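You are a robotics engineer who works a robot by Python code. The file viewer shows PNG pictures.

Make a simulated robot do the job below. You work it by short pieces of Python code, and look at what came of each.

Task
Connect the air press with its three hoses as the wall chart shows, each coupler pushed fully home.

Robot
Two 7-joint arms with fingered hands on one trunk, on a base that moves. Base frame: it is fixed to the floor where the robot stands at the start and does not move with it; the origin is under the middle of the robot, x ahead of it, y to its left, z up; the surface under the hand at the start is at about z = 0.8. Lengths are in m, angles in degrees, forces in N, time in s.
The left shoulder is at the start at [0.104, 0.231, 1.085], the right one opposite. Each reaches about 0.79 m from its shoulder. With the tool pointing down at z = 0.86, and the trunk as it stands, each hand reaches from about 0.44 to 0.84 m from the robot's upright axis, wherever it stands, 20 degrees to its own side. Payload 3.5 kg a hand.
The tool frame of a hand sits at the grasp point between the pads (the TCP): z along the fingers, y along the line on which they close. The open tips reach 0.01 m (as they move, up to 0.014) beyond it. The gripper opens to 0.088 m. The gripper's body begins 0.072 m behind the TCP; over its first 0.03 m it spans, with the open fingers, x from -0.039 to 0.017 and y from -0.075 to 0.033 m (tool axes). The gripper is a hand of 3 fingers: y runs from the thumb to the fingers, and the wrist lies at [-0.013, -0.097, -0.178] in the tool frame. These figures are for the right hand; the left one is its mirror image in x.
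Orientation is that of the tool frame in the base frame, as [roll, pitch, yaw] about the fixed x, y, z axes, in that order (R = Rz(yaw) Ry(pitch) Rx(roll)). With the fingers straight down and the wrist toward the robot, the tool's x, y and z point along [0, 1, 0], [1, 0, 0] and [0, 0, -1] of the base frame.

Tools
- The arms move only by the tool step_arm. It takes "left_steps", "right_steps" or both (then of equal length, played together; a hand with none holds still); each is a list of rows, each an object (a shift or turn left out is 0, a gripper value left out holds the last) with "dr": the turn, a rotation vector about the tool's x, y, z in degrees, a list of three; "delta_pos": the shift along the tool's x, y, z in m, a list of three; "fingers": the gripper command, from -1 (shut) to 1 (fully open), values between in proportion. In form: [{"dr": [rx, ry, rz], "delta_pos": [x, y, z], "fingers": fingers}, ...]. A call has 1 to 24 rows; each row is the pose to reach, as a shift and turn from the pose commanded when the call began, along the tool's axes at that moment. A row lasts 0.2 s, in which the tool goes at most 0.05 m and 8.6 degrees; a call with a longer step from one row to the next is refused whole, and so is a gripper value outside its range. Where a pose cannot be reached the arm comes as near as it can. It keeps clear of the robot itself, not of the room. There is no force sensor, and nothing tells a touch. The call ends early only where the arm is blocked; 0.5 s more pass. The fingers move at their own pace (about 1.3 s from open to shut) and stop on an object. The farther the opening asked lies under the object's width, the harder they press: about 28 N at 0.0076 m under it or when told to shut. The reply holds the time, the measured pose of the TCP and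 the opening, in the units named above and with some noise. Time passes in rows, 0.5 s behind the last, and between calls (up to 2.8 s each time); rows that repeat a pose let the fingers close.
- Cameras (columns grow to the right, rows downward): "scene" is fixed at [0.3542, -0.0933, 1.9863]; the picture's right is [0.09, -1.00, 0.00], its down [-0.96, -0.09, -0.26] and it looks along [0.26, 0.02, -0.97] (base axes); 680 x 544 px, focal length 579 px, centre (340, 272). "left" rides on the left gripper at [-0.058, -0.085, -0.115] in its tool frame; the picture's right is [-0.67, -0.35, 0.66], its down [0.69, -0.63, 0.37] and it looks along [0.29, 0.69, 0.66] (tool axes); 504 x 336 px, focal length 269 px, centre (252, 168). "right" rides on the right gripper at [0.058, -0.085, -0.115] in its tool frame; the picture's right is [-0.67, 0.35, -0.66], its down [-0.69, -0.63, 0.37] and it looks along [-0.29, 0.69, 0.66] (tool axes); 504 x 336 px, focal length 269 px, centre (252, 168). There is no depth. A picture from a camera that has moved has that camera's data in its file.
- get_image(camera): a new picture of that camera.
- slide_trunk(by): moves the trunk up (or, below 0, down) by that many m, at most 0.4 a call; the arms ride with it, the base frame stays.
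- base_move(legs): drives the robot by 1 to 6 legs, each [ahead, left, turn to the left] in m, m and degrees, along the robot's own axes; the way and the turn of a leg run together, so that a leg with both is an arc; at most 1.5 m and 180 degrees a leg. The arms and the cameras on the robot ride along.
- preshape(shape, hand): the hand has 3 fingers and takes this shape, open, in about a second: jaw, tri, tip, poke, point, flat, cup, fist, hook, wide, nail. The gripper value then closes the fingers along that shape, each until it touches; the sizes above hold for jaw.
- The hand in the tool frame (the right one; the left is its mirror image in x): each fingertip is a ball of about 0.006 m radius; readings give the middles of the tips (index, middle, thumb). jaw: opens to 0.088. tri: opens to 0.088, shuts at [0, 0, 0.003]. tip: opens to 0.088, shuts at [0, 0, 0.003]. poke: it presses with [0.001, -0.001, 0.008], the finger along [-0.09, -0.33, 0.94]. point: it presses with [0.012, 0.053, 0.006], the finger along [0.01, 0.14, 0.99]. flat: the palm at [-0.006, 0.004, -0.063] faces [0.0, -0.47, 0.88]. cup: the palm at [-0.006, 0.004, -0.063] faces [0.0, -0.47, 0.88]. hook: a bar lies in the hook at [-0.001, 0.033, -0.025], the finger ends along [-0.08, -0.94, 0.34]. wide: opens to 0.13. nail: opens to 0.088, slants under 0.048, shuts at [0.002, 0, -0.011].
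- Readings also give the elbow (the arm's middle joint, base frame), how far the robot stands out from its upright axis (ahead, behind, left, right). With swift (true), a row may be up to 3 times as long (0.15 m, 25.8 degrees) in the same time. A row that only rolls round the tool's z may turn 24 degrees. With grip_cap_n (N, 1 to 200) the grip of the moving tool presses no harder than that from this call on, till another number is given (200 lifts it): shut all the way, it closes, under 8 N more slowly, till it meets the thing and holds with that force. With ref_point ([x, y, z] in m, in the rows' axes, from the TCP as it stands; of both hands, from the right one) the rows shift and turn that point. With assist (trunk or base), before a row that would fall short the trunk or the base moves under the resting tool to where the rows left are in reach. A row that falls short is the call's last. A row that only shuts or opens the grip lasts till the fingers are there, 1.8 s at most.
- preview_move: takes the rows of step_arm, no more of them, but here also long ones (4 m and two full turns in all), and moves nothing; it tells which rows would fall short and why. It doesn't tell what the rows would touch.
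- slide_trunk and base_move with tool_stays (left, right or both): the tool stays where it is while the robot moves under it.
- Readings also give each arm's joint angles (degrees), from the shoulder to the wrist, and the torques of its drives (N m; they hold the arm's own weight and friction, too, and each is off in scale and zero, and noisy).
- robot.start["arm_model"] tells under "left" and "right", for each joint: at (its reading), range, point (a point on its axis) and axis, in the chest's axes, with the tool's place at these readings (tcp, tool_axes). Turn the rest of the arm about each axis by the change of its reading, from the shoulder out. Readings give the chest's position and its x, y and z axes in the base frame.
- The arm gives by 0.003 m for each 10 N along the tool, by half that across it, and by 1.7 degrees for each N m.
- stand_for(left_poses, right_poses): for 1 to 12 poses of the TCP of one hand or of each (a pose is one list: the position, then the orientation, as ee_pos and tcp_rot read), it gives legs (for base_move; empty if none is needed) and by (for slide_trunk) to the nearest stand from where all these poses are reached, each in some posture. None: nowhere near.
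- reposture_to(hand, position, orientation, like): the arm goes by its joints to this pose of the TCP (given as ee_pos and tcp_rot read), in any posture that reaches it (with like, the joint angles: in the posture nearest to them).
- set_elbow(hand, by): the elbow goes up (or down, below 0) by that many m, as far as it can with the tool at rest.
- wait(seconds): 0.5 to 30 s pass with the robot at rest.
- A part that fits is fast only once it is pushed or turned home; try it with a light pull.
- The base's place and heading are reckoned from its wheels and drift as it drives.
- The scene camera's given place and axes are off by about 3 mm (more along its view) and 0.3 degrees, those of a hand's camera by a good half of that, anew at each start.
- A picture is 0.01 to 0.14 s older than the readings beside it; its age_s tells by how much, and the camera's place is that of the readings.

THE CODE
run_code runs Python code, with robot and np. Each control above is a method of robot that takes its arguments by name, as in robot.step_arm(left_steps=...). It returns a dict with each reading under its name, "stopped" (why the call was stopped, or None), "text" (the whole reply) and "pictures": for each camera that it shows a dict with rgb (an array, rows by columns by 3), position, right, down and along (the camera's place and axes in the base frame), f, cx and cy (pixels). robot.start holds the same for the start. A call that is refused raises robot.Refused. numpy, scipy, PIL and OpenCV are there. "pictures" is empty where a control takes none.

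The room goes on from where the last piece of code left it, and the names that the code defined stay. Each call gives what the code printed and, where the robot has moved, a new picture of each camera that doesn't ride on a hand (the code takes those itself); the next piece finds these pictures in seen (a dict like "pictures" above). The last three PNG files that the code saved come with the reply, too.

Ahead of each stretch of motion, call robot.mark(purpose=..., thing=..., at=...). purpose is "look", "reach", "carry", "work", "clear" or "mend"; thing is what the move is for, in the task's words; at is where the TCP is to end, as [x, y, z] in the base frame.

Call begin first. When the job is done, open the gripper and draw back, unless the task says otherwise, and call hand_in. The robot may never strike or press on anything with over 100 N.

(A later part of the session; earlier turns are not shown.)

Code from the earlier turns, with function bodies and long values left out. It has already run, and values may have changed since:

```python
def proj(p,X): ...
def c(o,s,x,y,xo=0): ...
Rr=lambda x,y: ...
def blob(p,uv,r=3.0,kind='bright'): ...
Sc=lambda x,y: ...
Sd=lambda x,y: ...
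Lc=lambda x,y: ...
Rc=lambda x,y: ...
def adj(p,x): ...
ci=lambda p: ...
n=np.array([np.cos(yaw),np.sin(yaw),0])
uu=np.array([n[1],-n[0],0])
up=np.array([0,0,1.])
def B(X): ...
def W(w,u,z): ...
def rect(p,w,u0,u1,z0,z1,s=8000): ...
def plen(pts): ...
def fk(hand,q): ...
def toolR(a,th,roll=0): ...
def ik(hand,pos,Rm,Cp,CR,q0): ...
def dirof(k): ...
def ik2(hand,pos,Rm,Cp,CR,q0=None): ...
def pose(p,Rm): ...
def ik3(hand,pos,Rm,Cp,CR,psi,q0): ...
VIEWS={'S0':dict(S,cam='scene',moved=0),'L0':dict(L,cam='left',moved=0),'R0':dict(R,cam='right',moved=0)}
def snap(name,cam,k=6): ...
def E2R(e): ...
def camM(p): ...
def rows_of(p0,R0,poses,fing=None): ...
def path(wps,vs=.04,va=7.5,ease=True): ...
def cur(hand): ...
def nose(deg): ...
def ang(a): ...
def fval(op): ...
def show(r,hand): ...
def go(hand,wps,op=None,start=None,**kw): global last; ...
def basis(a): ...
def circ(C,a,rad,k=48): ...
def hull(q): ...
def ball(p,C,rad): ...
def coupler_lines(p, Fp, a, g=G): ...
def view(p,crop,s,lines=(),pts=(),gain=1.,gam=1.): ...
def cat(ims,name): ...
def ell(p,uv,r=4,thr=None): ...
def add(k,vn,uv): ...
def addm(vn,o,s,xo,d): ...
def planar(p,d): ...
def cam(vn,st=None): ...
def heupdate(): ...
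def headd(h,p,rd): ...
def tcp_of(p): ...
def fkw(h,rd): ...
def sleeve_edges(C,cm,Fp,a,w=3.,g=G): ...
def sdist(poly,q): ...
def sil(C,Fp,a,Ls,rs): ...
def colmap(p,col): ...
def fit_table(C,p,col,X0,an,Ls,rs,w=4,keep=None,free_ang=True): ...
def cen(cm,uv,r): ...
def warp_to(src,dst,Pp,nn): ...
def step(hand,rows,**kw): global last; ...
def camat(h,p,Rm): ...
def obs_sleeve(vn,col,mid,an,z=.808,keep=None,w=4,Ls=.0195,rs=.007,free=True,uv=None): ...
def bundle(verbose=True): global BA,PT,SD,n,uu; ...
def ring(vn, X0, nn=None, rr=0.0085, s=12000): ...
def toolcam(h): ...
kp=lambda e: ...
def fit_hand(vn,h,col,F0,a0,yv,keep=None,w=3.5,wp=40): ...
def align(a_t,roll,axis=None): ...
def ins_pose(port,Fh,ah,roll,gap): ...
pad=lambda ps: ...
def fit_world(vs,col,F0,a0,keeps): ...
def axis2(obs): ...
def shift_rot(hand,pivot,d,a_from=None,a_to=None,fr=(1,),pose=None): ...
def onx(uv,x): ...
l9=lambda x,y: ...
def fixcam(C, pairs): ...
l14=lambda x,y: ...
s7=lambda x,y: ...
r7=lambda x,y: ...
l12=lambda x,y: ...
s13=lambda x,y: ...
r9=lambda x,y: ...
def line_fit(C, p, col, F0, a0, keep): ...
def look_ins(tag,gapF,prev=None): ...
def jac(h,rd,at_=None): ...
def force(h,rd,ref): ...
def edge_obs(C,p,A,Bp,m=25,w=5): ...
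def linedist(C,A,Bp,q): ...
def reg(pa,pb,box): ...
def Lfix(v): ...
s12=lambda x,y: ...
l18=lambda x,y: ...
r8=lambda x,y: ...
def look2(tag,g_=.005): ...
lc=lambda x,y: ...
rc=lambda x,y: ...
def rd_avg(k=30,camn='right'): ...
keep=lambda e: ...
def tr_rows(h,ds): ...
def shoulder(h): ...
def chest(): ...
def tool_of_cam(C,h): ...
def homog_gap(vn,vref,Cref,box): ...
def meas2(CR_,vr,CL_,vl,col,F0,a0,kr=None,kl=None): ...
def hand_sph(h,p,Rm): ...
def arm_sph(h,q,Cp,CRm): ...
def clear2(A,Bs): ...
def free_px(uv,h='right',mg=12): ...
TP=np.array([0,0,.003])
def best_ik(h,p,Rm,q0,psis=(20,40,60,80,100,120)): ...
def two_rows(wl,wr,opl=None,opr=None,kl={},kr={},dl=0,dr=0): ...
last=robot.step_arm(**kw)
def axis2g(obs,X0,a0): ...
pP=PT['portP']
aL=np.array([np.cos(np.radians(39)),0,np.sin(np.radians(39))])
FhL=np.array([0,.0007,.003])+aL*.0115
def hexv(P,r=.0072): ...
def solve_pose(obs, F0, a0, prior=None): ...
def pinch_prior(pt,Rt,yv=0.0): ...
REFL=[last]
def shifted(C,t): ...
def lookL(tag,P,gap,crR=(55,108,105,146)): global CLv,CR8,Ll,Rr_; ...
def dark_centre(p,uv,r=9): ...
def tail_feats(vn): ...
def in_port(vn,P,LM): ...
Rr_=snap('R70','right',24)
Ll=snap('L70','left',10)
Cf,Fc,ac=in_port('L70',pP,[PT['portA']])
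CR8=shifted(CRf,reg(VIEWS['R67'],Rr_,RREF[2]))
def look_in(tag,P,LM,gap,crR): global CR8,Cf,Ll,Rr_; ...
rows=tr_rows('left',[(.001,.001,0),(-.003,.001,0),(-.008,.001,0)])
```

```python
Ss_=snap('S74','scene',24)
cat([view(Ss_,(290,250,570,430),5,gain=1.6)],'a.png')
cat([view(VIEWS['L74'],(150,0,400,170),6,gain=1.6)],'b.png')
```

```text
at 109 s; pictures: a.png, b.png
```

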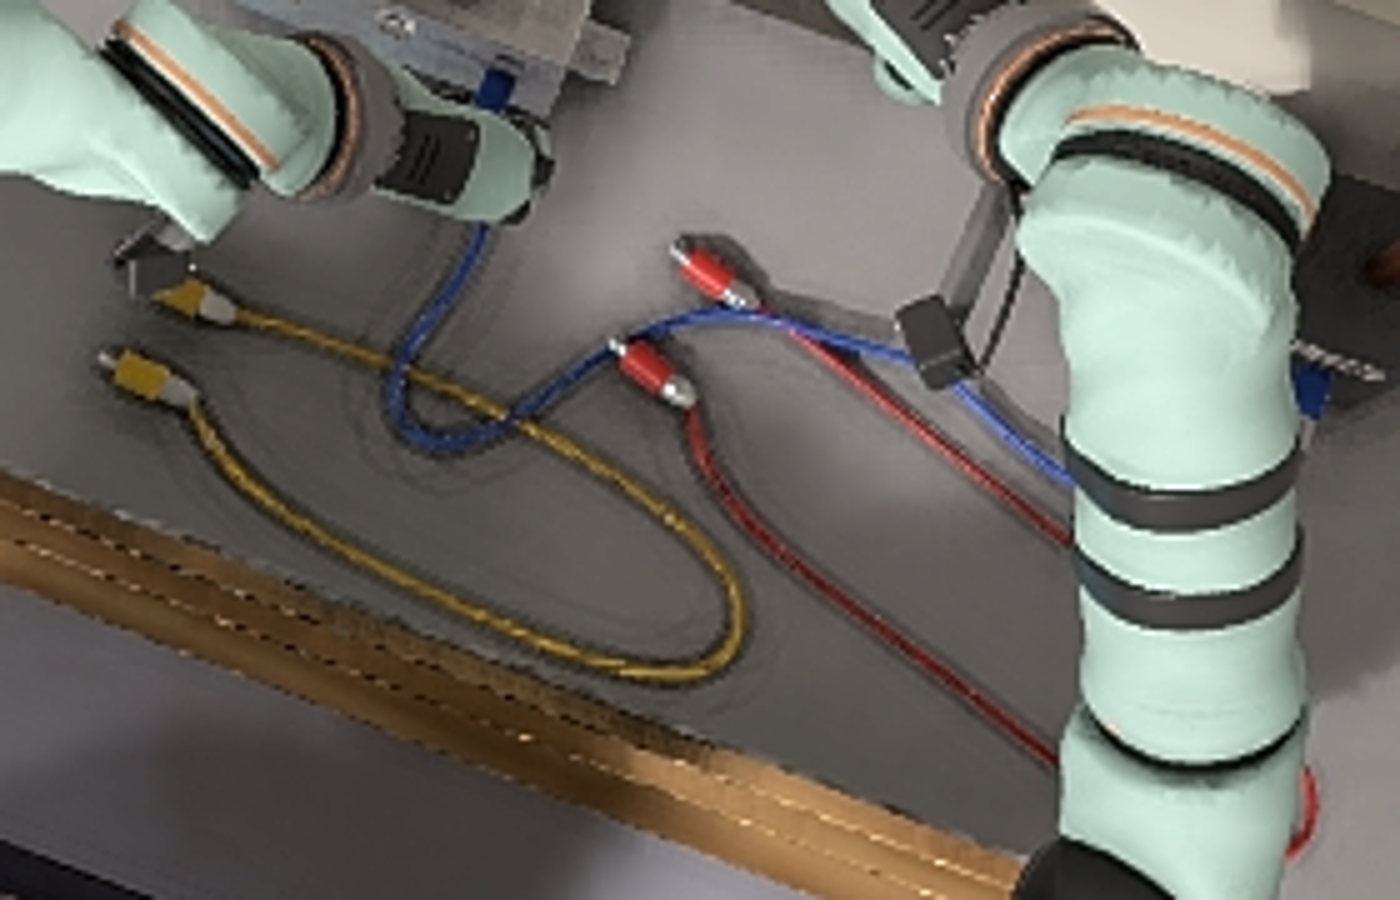

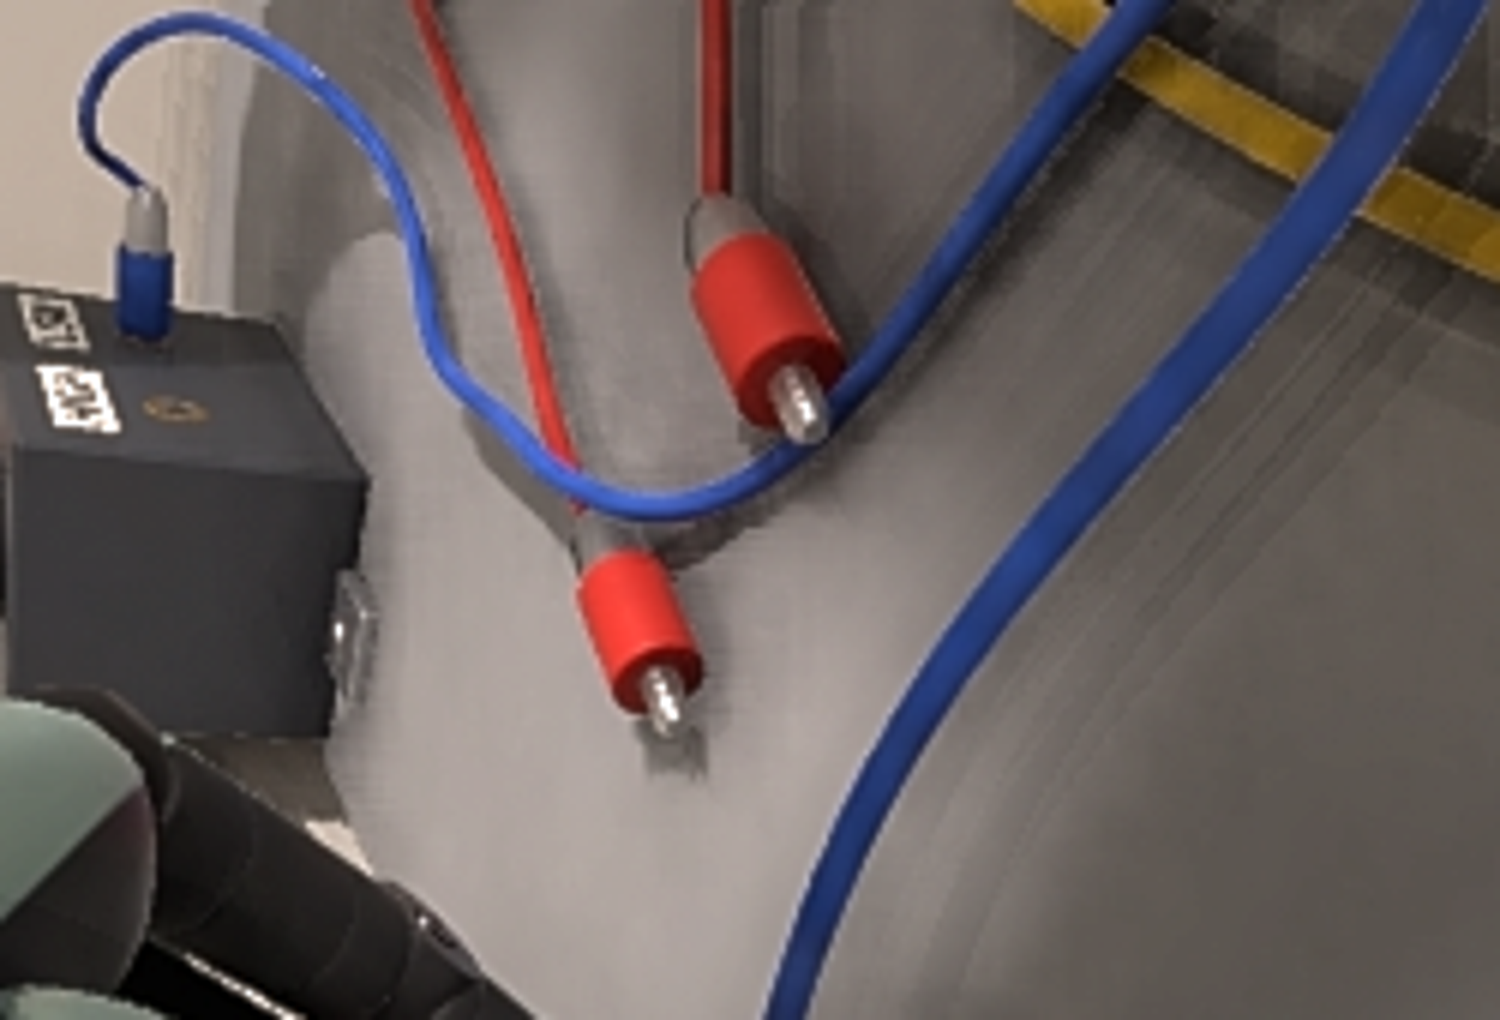

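```python
CS=cam('S74');CLv=cam('L74')
def table2(col,uvS,an0,vS,vL=None,CL_=None,kl=None):
    CS=cam(vS);_,X,an=obs_sleeve(vS,col,None,an0,z=.8086,uv=uvS,w=2.5)
    if vL is None:return X,nose(an)
    Fs,as_,es=line_fit(CS,VIEWS[vS],col,X,nose(an),None)
    Fx,ax,e=line_fit(CL_,VIEWS[vL],col,X,nose(an),kl)
    F2,a2=axis2g([(CL_,Fx,ax),(CS,Fs,as_)],X,nose(an))
    print('front',B(X),B(Fx),B(F2),'ang',round(ang(a2),1),'pitch',round(np.degrees(np.arcsin(a2[2])),1));return F2,a2
Fr1,ar1=table2('r',c((290,250),5,706,274),65,'S74','L74',Cf)
Fr2,ar2=table2('r',c((290,250),5,647,368),60,'S74','L74',Cf)
Fy2,ay2=table2('y',c((290,250),5,140,375),84,'S74')
cat([view(VIEWS['L74'],(230,20,320,140),7,coupler_lines(Cf,Fr1,ar1)+coupler_lines(Cf,Fr2,ar2),gain=1.8),view(VIEWS['S74'],(405,290,455,340),17,coupler_lines(CS,Fr1,ar1)+coupler_lines(CS,Fr2,ar2),gain=1.8)],'a.png')
Cp,CRm=chest();qr=np.array(last['right_joint angles']);SR=hand_sph('right',*cur('right'))+arm_sph('right',qr,Cp,CRm)
for th in (20,28,34,40):
    Rm=toolR(nose(ang(ar1)),th);p=Fr1-ar1*.0125-Rm@TP
    q,err,el=ik2('left',p,Rm,Cp,CRm,np.array([105,-15,-88,50,73,-105,85.]))
    pv=robot.preview_move(left_steps=rows_of(*cur('left'),[(p+up*.06,Rm),(p,Rm)]))
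    print(th,q.round(0),round(err,1),'clear',round(clear2(hand_sph('left',p+up*.04,Rm)+arm_sph('left',q,Cp,CRm),SR),3),pv['text'][:330])
```

```text
S74 mid [0.6699 0.0826 0.8086] ang 72.7 res 0.17 33
front [0.6728 0.0733 0.8086] [0.6736 0.0703 0.8084] [0.6731 0.0733 0.808 ] ang 74.9 pitch 1.8
S74 mid [0.6242 0.0716 0.8086] ang 79.1 res 0.24 33
front [0.626  0.0621 0.8086] [0.6274 0.0592 0.8092] [0.626  0.0622 0.8096] ang 79.6 pitch 7.7
S74 mid [ 0.5459 -0.1226  0.8086] ang 95.7 res 0.19 33
20 [106. -16. -82.  35.  76. -91.  86.] 0.0 clear 0.002 left hand would fall short: row 1, 2 (row 1: the arm would meet the robot's body; short by 0.009 m and 6.0 degrees; no clear posture reaches the last pose from here; it does with the base 0.1 m ahead and 0.0 to the left; it does with the tool turned by [-7.0, -12.0, -5.0] degrees about the base axes; with assist the robot looks 
28 [110. -21. -90.  28.  82. -91.  83.] 3.9 clear -0.005 left hand would fall short: row 1, 2 (row 1: the arm would meet the robot's body; short by 0.018 m and 11.0 degrees; no clear posture reaches the last pose from here; it does with the base 0.0 m ahead and -0.1 to the left; it does with the tool turned by [-14.0, -3.0, -5.0] degrees about the base axes; with assist the robot look
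34 [109. -21. -90.  30.  79. -94.  83.] 9.8 clear -0.017 left hand would fall short: row 1, 2 (row 1: the arm would meet the robot's body; short by 0.024 m and 15.0 degrees; no clear posture reaches the last pose from here; it does with the base 0.0 m ahead and -0.1 to the left; it does with the tool turned by [-13.0, -21.0, -17.0] degrees about the base axes; with assist the robot lo
40 [108. -21. -90.  32.  77. -98.  83.] 16.1 clear -0.033 left hand would fall short: row 1, 2 (row 1: the arm would meet the robot's body; short by 0.028 m and 17.0 degrees; no clear posture reaches the last pose from here; it does with the base 0.0 m ahead and -0.1 to the left; it does with the tool turned by [-12.0, -20.0, -19.0] degrees about the base axes; with assist the robot lo
at 109 s; pictures: scene, a.png
```

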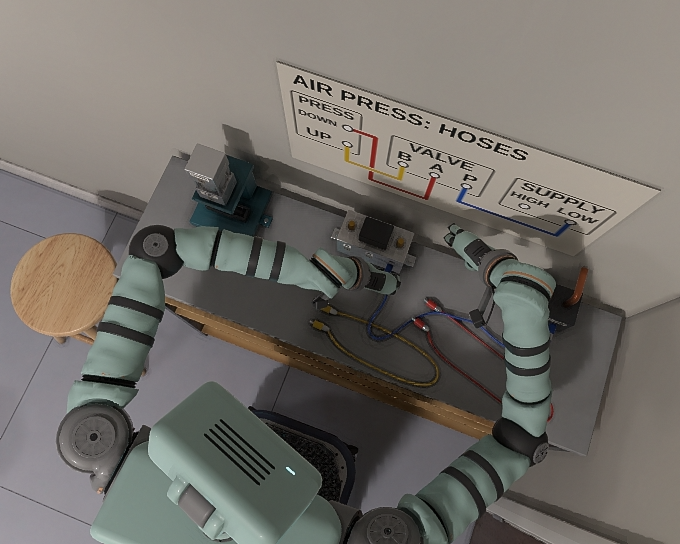

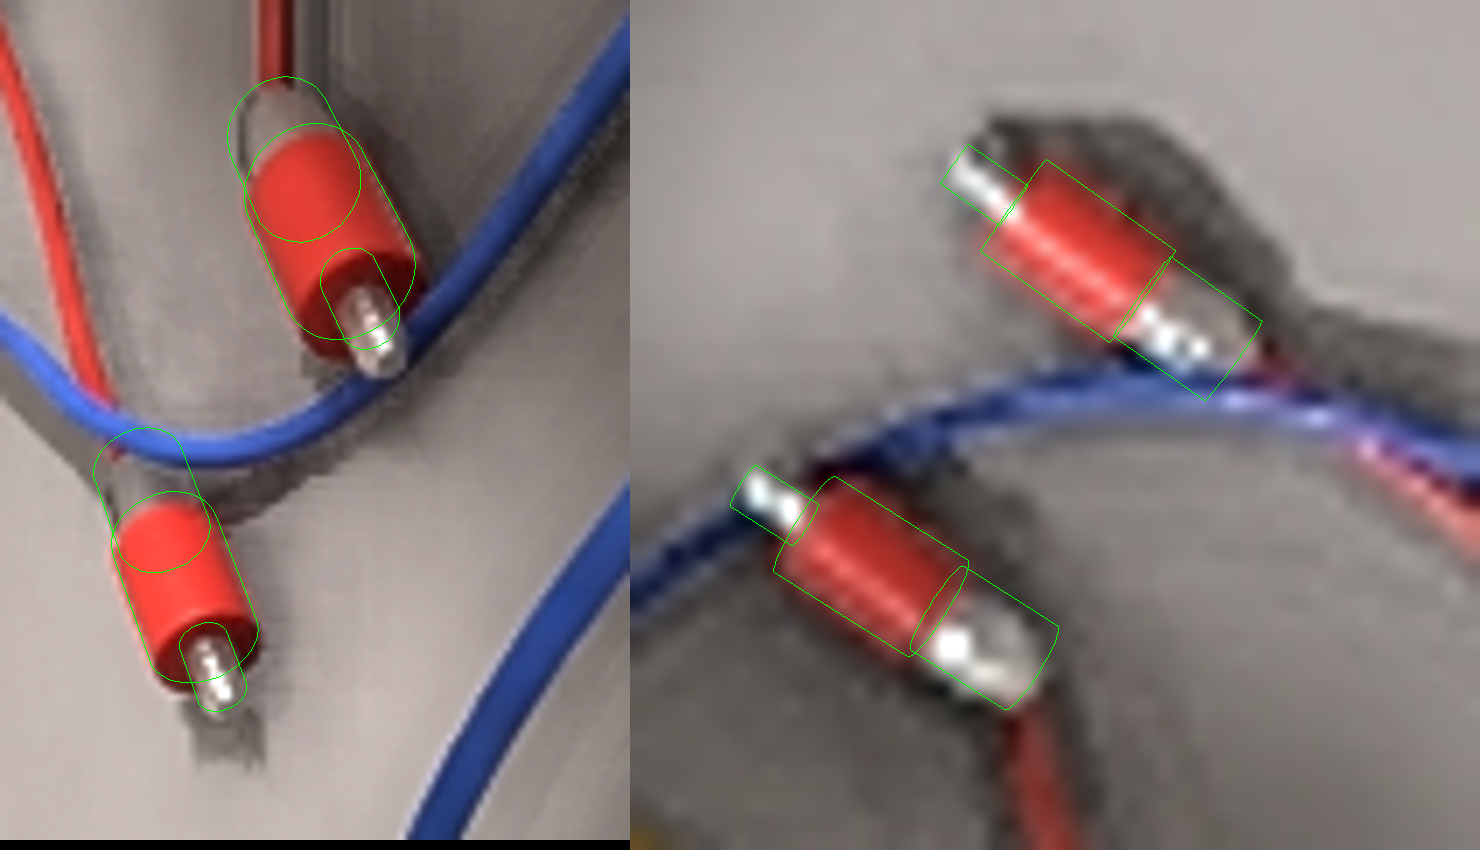

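```python
Fy1,ay1=table2('y',c((265,260),5,308,240),88,'S61','L63',cam('L63'))
print(proj(CS,Fy1-ay1*.0326),c((290,250),5,236,318))
an=ang(ay1);Rb=toolR(nose(an),42);pb=Fy1-ay1*.0125-Rb@TP;pb[2]=.8085
robot.mark(purpose='reach',thing='yellow hose coupler for VALVE B',at=[float(v) for v in pb])
p0,R0_=cur('left')
go('left',[(p0+W(-.012,-.003,.035),toolR(nose(6),32)),(W(.62,-.085,.872),toolR(nose(55),38)),(pb+up*.026,Rb)],op=.024,va=8.3)
Ll=snap('L75','left',12);CLv=cam('L75');Rr_=snap('R75','right',40);Ss_=snap('S75','scene',24)
cat([view(Ll,(200,110,400,290),5,coupler_lines(CLv,Fy1,ay1),gain=1.8),view(Rr_,(50,30,140,160),7,gain=2)],'a.png')
```

```text
S61 mid [ 0.5857 -0.1193  0.8086] ang 92.5 res 0.29 33
front [ 0.5853 -0.129   0.8086] [ 0.5851 -0.127   0.8084] [ 0.5854 -0.1291  0.8083] ang 93.3 pitch 9.3
[336.7259 311.6283] [337.2 313.6]
t 112.1 stopped None left B [ 0.5843 -0.1166  0.8327] rot [179.9, -41.9, 78.0] open 0.0227 
 tips [[0.0006, 0.017, 0.0029], [0.0079, -0.0026, -0.0384], [-0.0002, -0.0188, 0.0042]] 
 q [121.1, 9.3, -106.2, 92.0, 120.7, -126.4, 139.4] elbow [ 0.499 -0.24   1.134] tq [8.55, 5.43, 4.49, -0.61, -0.08, -0.36, -0.22] chest [0.1912, 0.0644, 1.0653]
at 112 s; pictures: scene, a.png
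```

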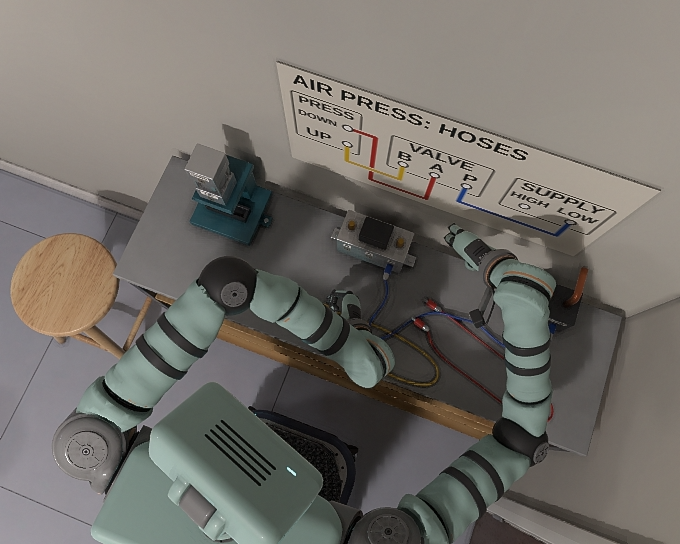

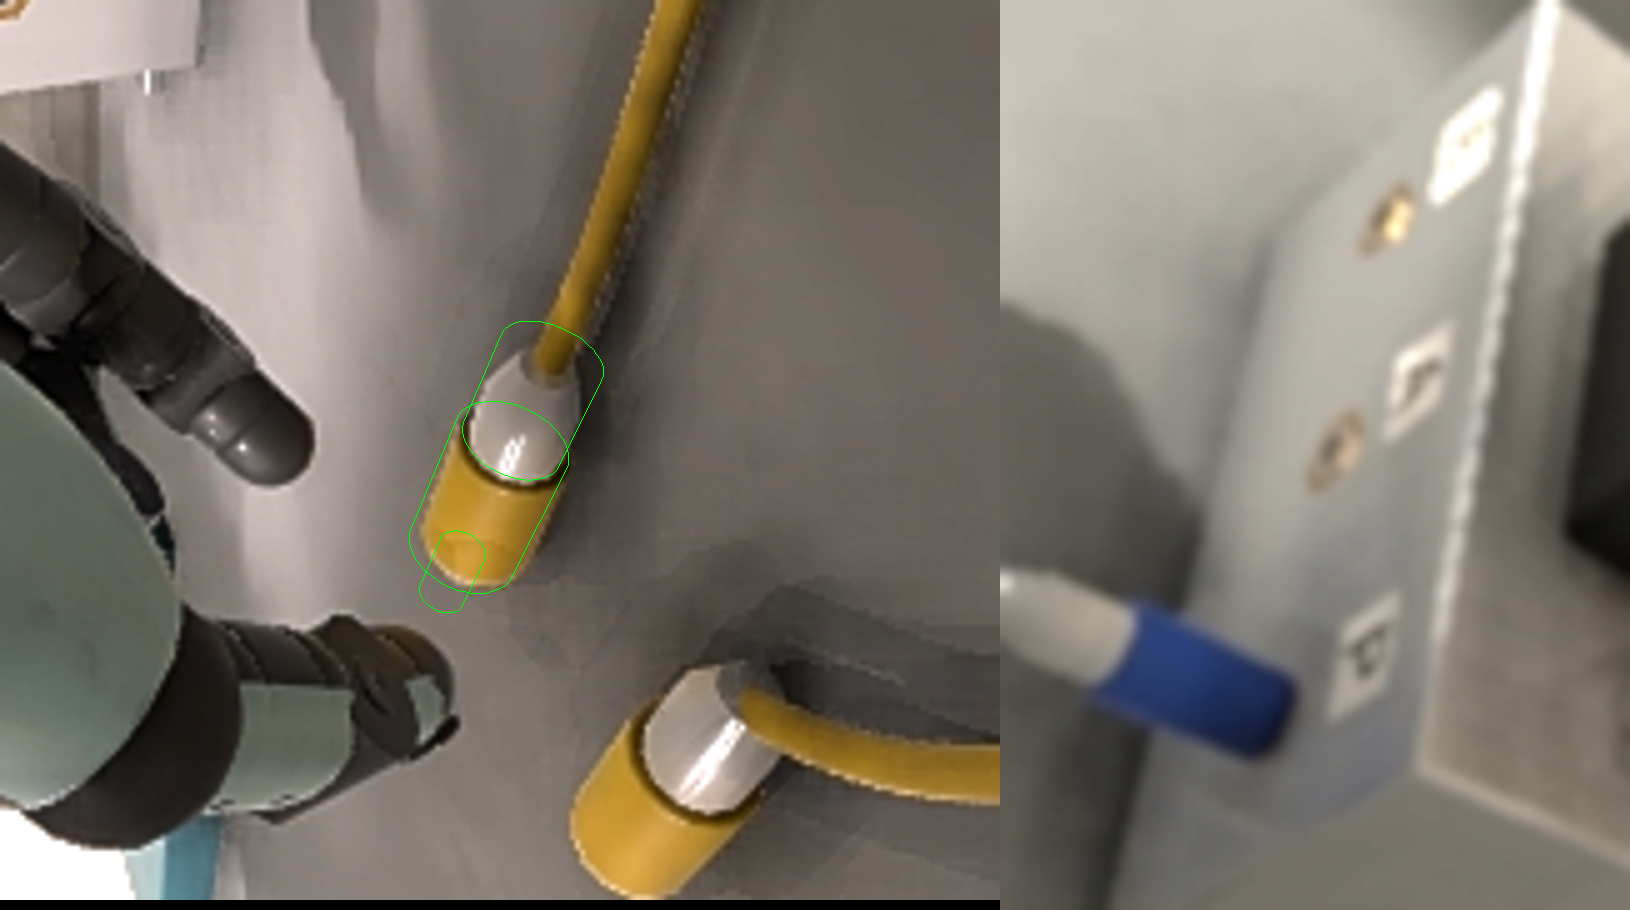

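```python
print(last['text'])
print(pb,Fy1,ay1,Fy2,ay2,n,uu)
C=cam('L75')
cat([view(VIEWS['L75'],(0,0,504,336),2,coupler_lines(C,Fy1,nose(93.3)),gain=1.6),view(VIEWS['S75'],(200,100,480,340),3,gain=1.2)],'a.png')
```

```text
t: 112.1
left_ee_pos: [0.5941, -0.0449, 0.8327]
left_tcp_rot: [179.9, -41.9, 78.0]
left_opening: 0.0227
left_shape: tip
left_fingertips: [[0.0006, 0.017, 0.0029], [0.0079, -0.0026, -0.0384], [-0.0002, -0.0188, 0.0042]]
left_joint angles: [121.1, 9.3, -106.2, 92.0, 120.7, -126.4, 139.4]
left_joint torques: [8.55, 5.43, 4.49, -0.61, -0.08, -0.36, -0.22]
left_elbow: [0.5448, 0.0968, 1.1337]
right_ee_pos: [0.6885, -0.2831, 0.9914]
right_tcp_rot: [170.7, 11.8, 131.2]
right_opening: 0.031
right_shape: jaw
right_fingertips: [[0.0054, 0.0201, 0.0034], [-0.0099, 0.0217, 0.0035], [-0.0002, -0.0217, 0.0016]]
right_joint angles: [64.8, 47.5, -7.7, 95.7, 103.2, -104.3, 9.9]
right_joint torques: [7.85, 6.74, 4.16, 2.63, 0.11, 0.44, 0.01]
right_elbow: [0.365, -0.3977, 0.9657]
left joints allow a turn about the tool's z of: [140.0, -10.0]
trunk travel left (down, up): [-0.15, 0.305]
robot x, y, heading: [0.144, 0.0793, -14.8]
stands out: [0.652, 0.25, 0.307, 0.482]
chest position: [0.1912, 0.0644, 1.0653]
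chest axes: [[0.9369, -0.2469, -0.2474], [0.2551, 0.9669, 0.0014], [0.2389, -0.0645, 0.9689]]
[ 0.5955 -0.0472  0.8085] [ 0.5985 -0.0332  0.8083] [0.2112 0.964  0.1617] [ 0.5605 -0.0192  0.8086] [ 0.1716  0.9852 -0.    ] [ 0.9631 -0.2691  0.    ] [-0.2691 -0.9631  0.    ]
at 112 s; pictures: a.png
```

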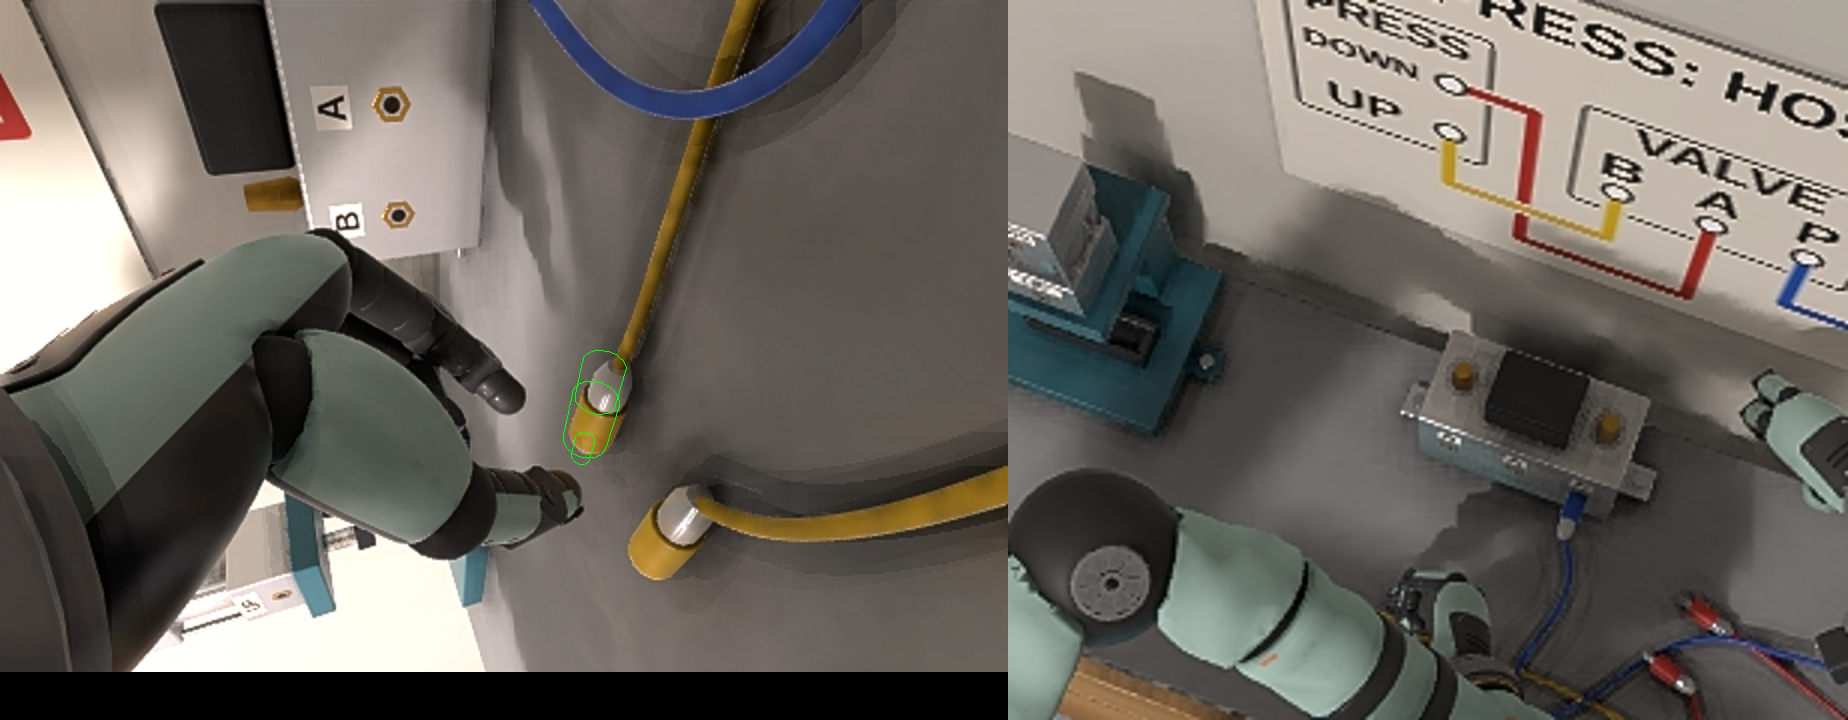

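```python
C=cam('L75');p=VIEWS['L75']
print(dark_centre(p,proj(C,PT['portB']),7)-proj(C,PT['portB']),dark_centre(p,proj(C,PT['portA']),7)-proj(C,PT['portA']))
CL=fixcam(C,[(PT[k],dark_centre(p,proj(C,PT[k]),6.5)) for k in ('portA','portB')])
Fy=Fy1.copy();Fy[2]=.8072
cat([view(p,(270,160,370,300),7,coupler_lines(CL,Fy,nose(93.3)),gain=1.8),view(VIEWS['R75'],(0,0,504,336),2,coupler_lines(cam('R75'),Fy,nose(93.3)),gain=1.8)],'a.png')
print(B(pb),B(Fy1),proj(cam('R75'),Fy))
```

```text
[ 1.0039 -1.1415] [ 0.8521 -1.2341]
cam fix mm [-0.8  0.7  0.1] [-0.04 -0.03 -0.04] res [-0.1  0.   0.1  0. ]
[ 0.5862 -0.1148  0.8085] [ 0.5854 -0.1291  0.8083] [-68.8503 -21.9315]
at 112 s; pictures: a.png
```

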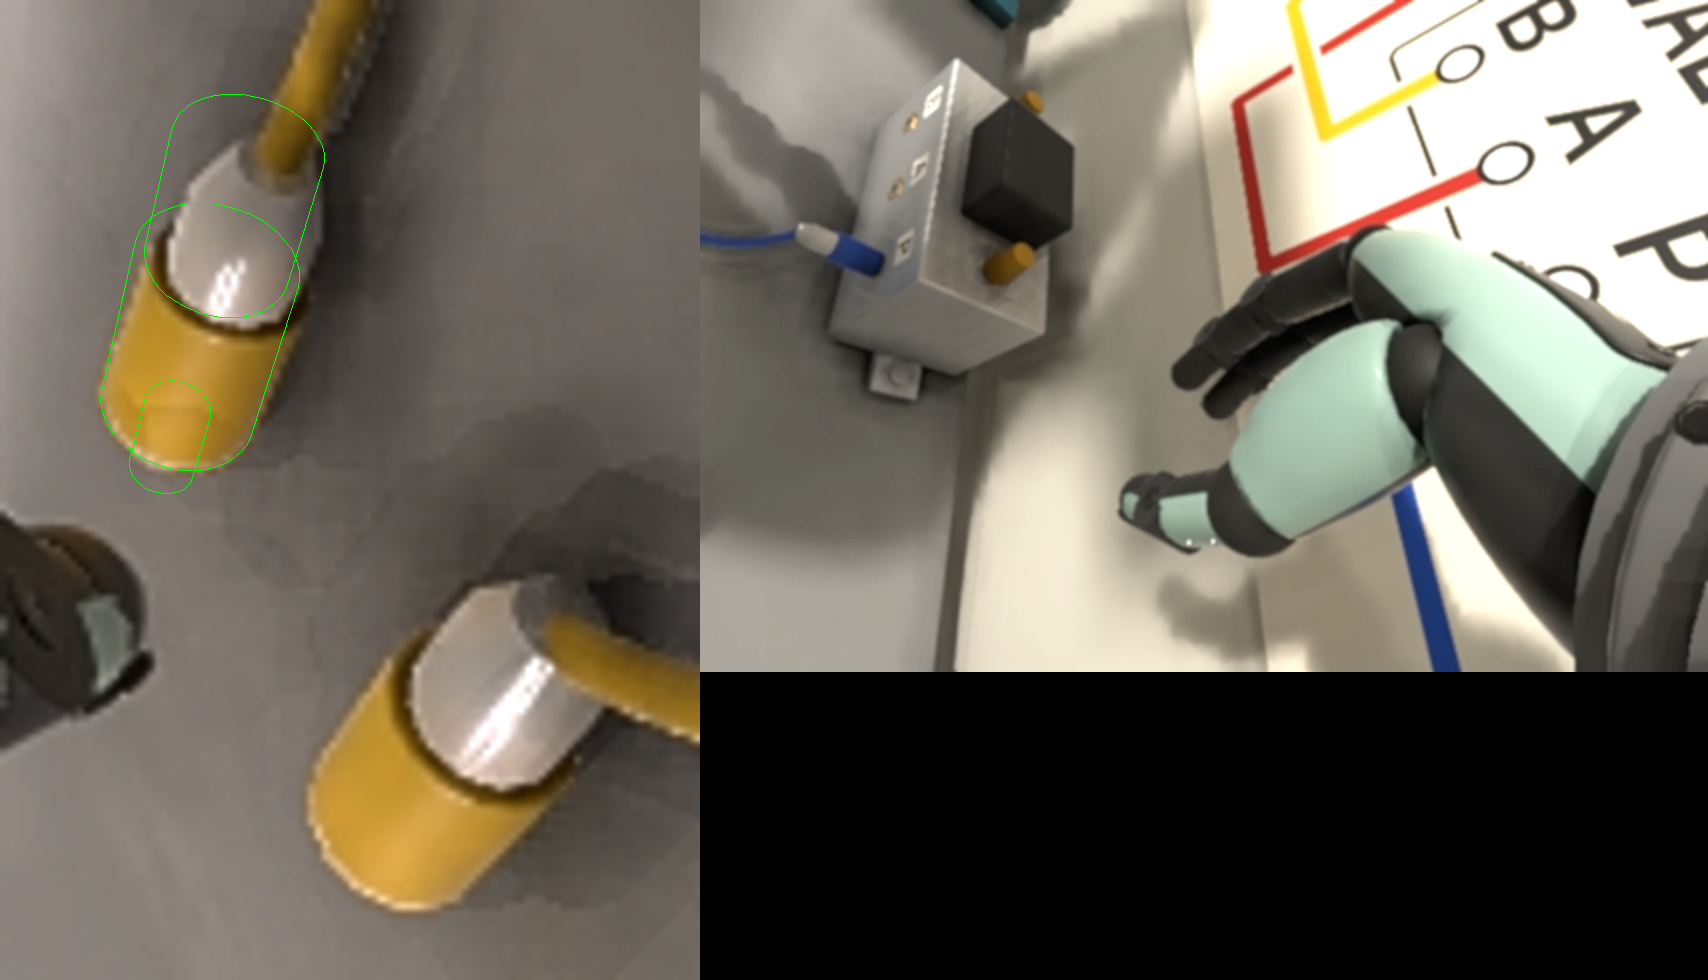

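```python
C=cam('L75');p=VIEWS['L75']
for z in (.807,.808,.809):
    X,an,e,m=fit_table(C,p,'y',np.r_[Fy1[:2],z],93.3,.0191,.0069)
    print(z,B(X),an,m, 'tail end px',(proj(C,X-nose(an)*.0326)-[270,160])*7)
X,an,e,m=fit_table(C,p,'y',np.r_[Fy1[:2],.808],93.3,.0191,.0069)
cat([view(p,(270,160,370,300),7,coupler_lines(C,X,nose(an)),pts=e[:,:2],gain=1.8),view(p,(270,160,370,300),7,coupler_lines(C,Fy1,ay1),gain=1.8)],'a.png')
```

```text
0.807 [ 0.5852 -0.1259  0.807 ] 85.35216588192522 0.3190925769377832 tail end px [278.0555 171.2188]
0.808 [ 0.5841 -0.1237  0.808 ] 84.77678710725414 0.4174415784447886 tail end px [282.3529 168.8552]
0.809 [ 0.5827 -0.1215  0.809 ] 85.41805301413557 0.28230672412682656 tail end px [284.7743 160.6474]
at 112 s; pictures: a.png
```

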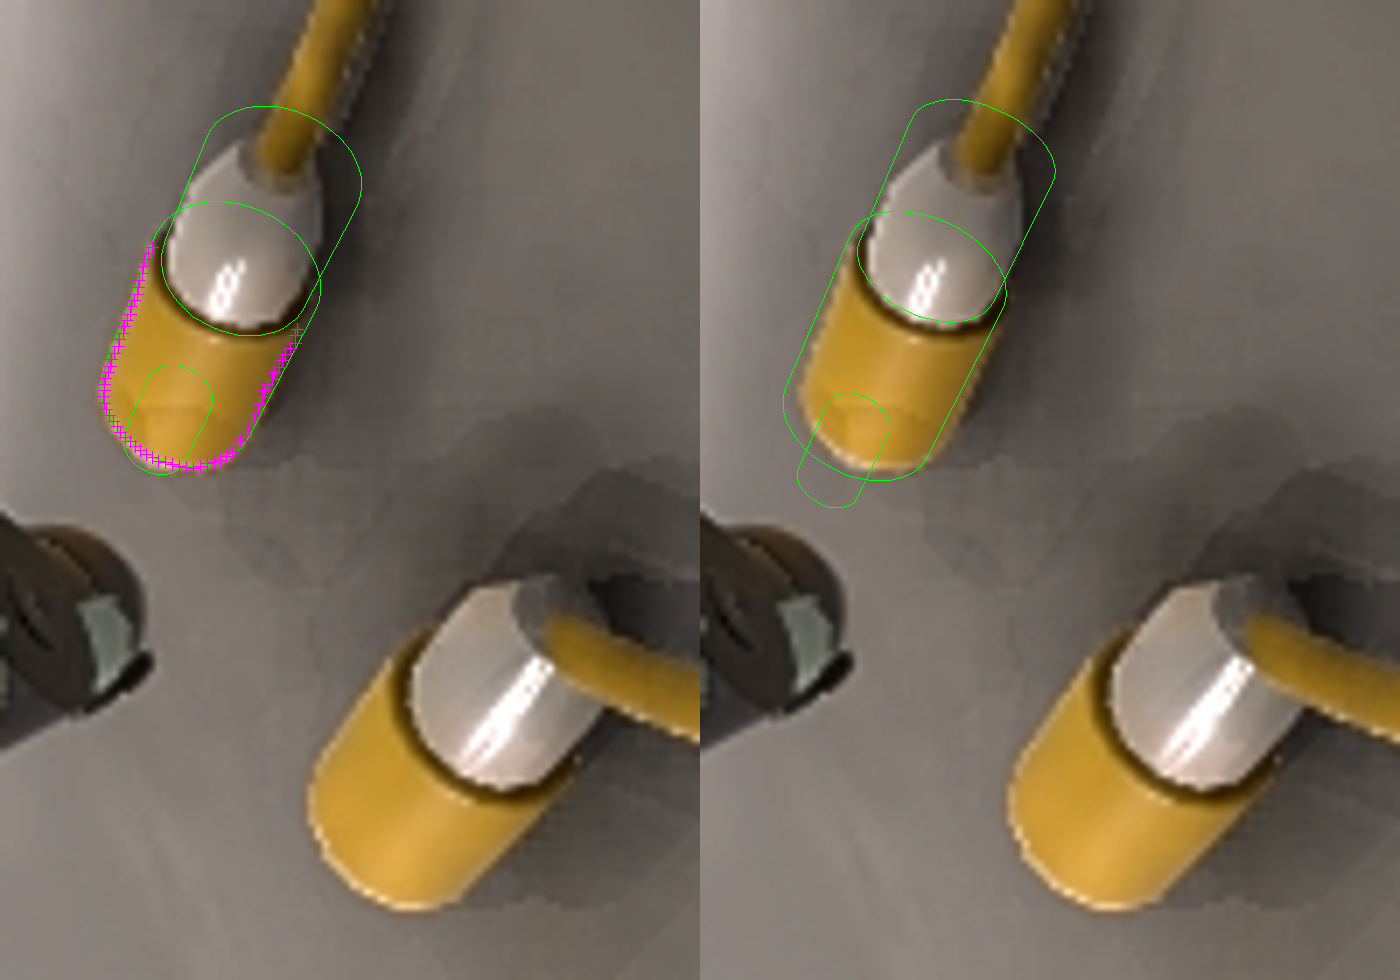

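```python
ks=list(VIEWS.keys());print(ks[-30:])
ims=[];names=[]
for k in ks[-40:]:
    try: C=cam(k)
    except Exception as e: continue
    d=(Fy1-C['position']);uv=proj(C,Fy1+W(0,.012,0));H,Wd=VIEWS[k]['rgb'].shape[:2]
    if d@C['along']>0 and 10<uv[0]<Wd-10 and 10<uv[1]<H-10:
        names.append((k,uv.round(0),round(np.linalg.norm(d),3),B(d/np.linalg.norm(d)).round(2)))
for x in names:print(x)
```

```text
['S61', 'L62', 'S62', 'R63', 'L63', 'S63', 'L64', 'L65', 'L66', 'R67', 'L67', 'S67', 'R68', 'L68', 'R69', 'L69', 'R70', 'L70', 'R71', 'L71', 'R72', 'L72', 'R73', 'L73', 'R74', 'L74', 'S74', 'L75', 'R75', 'S75']
('S61', array([327., 309.]), np.float64(1.209), array([ 0.18, -0.1 , -0.98]))
('S62', array([327., 309.]), np.float64(1.209), array([ 0.18, -0.1 , -0.98]))
('L63', array([325., 110.]), np.float64(0.143), array([ 0.57, -0.61, -0.55]))
('S63', array([327., 309.]), np.float64(1.209), array([ 0.18, -0.1 , -0.98]))
('L64', array([269., 112.]), np.float64(0.13), array([ 0.63, -0.68, -0.38]))
('L65', array([277., 116.]), np.float64(0.128), array([ 0.61, -0.69, -0.4 ]))
('L66', array([321., 112.]), np.float64(0.141), array([ 0.56, -0.63, -0.54]))
('S67', array([327., 309.]), np.float64(1.209), array([ 0.18, -0.1 , -0.98]))
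('S74', array([327., 309.]), np.float64(1.209), array([ 0.18, -0.1 , -0.98]))
('L75', array([296., 208.]), np.float64(0.174), array([ 0.46, -0.8 , -0.4 ]))
('S75', array([327., 309.]), np.float64(1.209), array([ 0.18, -0.1 , -0.98]))
at 112 s; pictures: none, as the robot has not moved
```

```python
ims=[]
for k in ['L63','L64','S67','S74']:
    C=cam(k);uv=proj(C,Fy1+W(0,.012,0)).round().astype(int);r_=40 if k[0]=='L' else 20;s=6 if k[0]=='L' else 12
    ims.append(view(VIEWS[k],(uv[0]-r_,uv[1]-r_,uv[0]+r_,uv[1]+r_),s,coupler_lines(C,X,nose(an))[:1],gain=1.8))
cat(ims,'a.png')
ims=[]
for k in ['L63','L64','S67','S74']:
    C=cam(k);uv=proj(C,Fy1+W(0,.012,0)).round().astype(int);r_=40 if k[0]=='L' else 20;s=6 if k[0]=='L' else 12
    ims.append(view(VIEWS[k],(uv[0]-r_,uv[1]-r_,uv[0]+r_,uv[1]+r_),s,coupler_lines(C,Fy1,ay1)[:1],gain=1.8))
cat(ims,'b.png')
```

```text
at 112 s; pictures: a.png, b.png
```

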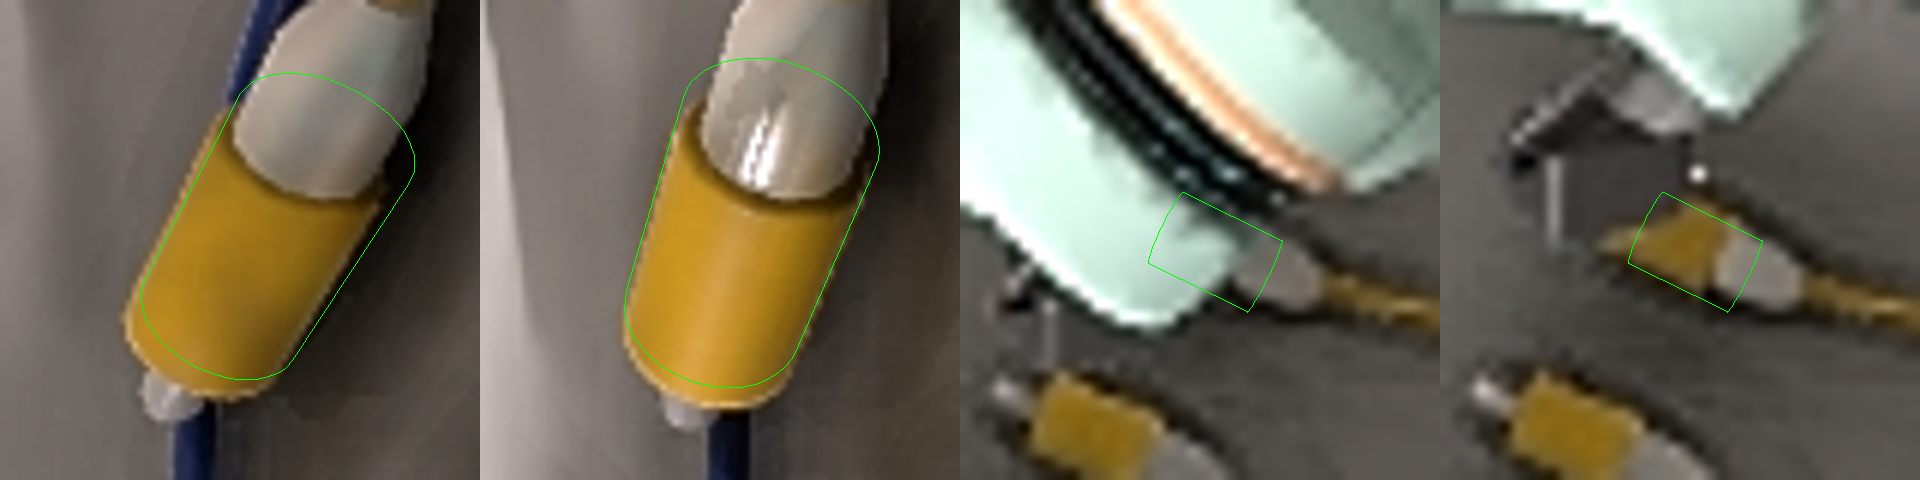

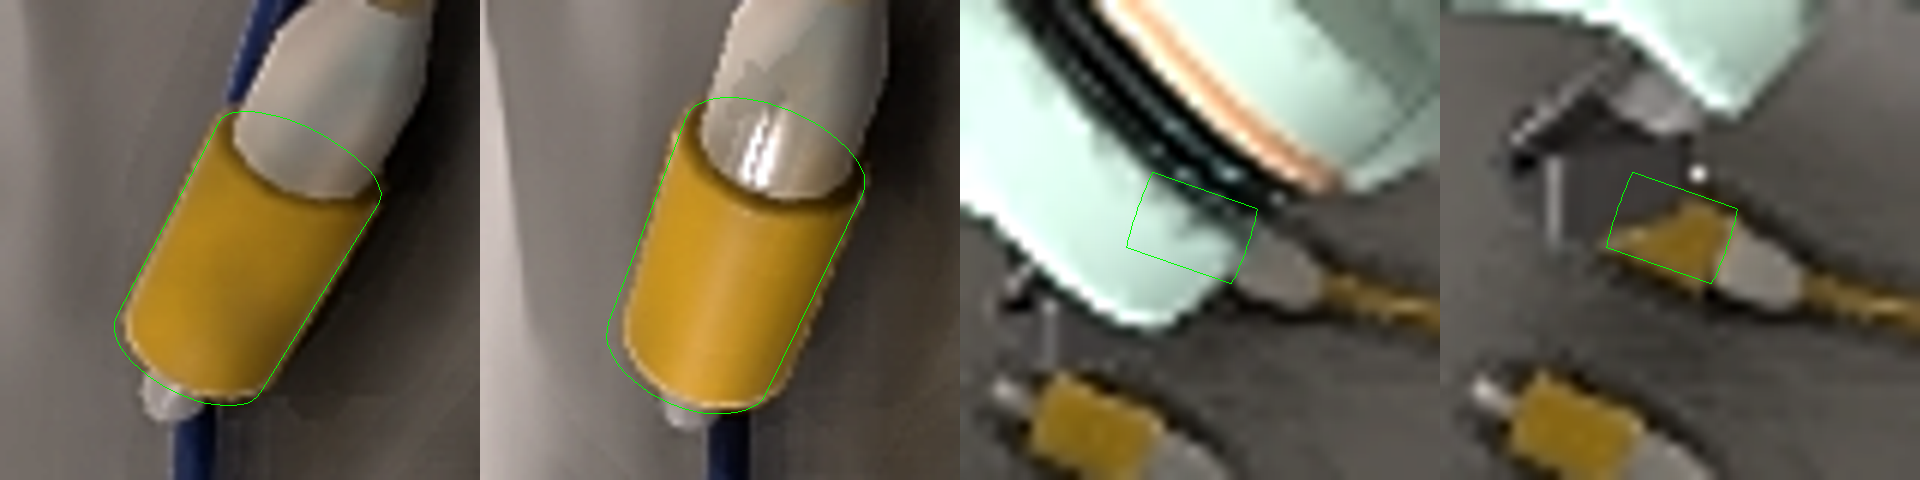

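```python
Rb=toolR(nose(90),42);pb=W(.5858,-.1146,.8083)
robot.mark(purpose='reach',thing='yellow hose coupler for valve B',at=[float(v) for v in pb])
p0,R0_=cur('left')
ps=path([(p0,R0_),(pb,Rb)],vs=.012)
rows=rows_of(p0,R0_,ps)
print(len(rows),robot.preview_move(left_steps=rows)['text'])
step('left',rows)
p=snap('L76','left',8);C=cam('L76')
cat([view(p,(230,140,330,250),8,coupler_lines(C,W(.5858,-.128,.807),nose(89)),gain=2)],'a.png')
```

```text
4 every row is in reach
left fingertips at the last pose, as now bent (base frame): [[0.611, -0.051, 0.806], [0.585, -0.067, 0.842], [0.576, -0.041, 0.806]]
t 113.2 stopped None left B [ 0.5866 -0.1136  0.8092] rot [-179.6, -42.3, 73.8] open 0.0229 
 tips [[0.0006, 0.017, 0.0029], [0.0079, -0.0026, -0.0384], [0.0009, -0.0196, 0.0035]] 
 q [117.6, 8.1, -106.9, 91.7, 114.6, -125.0, 137.2] elbow [ 0.502 -0.244  1.112] tq [8.51, 4.21, 4.48, -0.56, 0.1, -0.13, -0.11] chest [0.1907, 0.064, 1.0662]
at 113 s; pictures: scene, a.png
```

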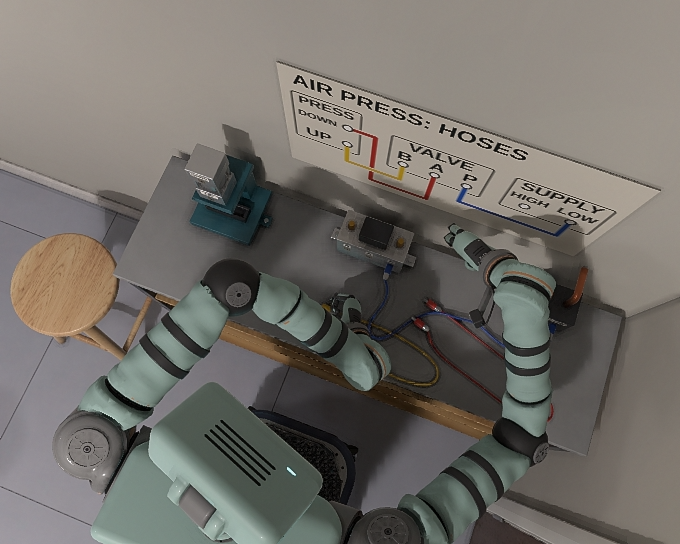

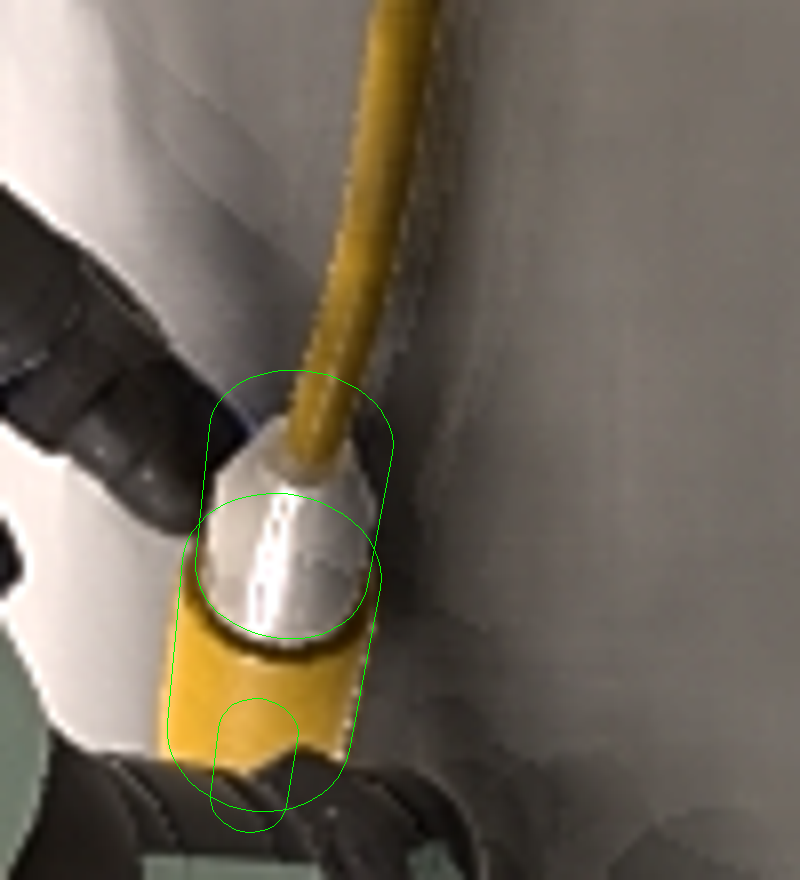

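```python
step('left',[{'fingers':-1}]*3,grip_cap_n=5)
p=snap('L77','left',8);C=cam('L77')
cat([view(p,(230,140,330,250),8,coupler_lines(C,W(.5858,-.128,.807),nose(89)),gain=2),view(VIEWS['L76'],(230,140,330,250),8,gain=2)],'a.png')
print(FhL,aL,np.degrees(np.arctan2(aL[2],aL[0])))
```

```text
t 114.3 stopped None left B [ 0.587  -0.1134  0.8097] rot [-179.6, -42.3, 73.7] open 0.0086 
 tips [[0.0005, 0.0119, 0.0036], [0.0075, -0.0034, -0.0419], [0.0003, -0.0106, 0.0029]] 
 q [117.6, 8.1, -106.9, 91.8, 114.5, -125.0, 137.2] elbow [ 0.502 -0.244  1.112] tq [7.9, 4.19, 3.8, -0.25, 0.33, 0.05, -0.11] chest [0.1907, 0.064, 1.0662]
[0.0089 0.0007 0.0102] [0.7771 0.     0.6293] 39.0
at 114 s; pictures: scene, a.png
```

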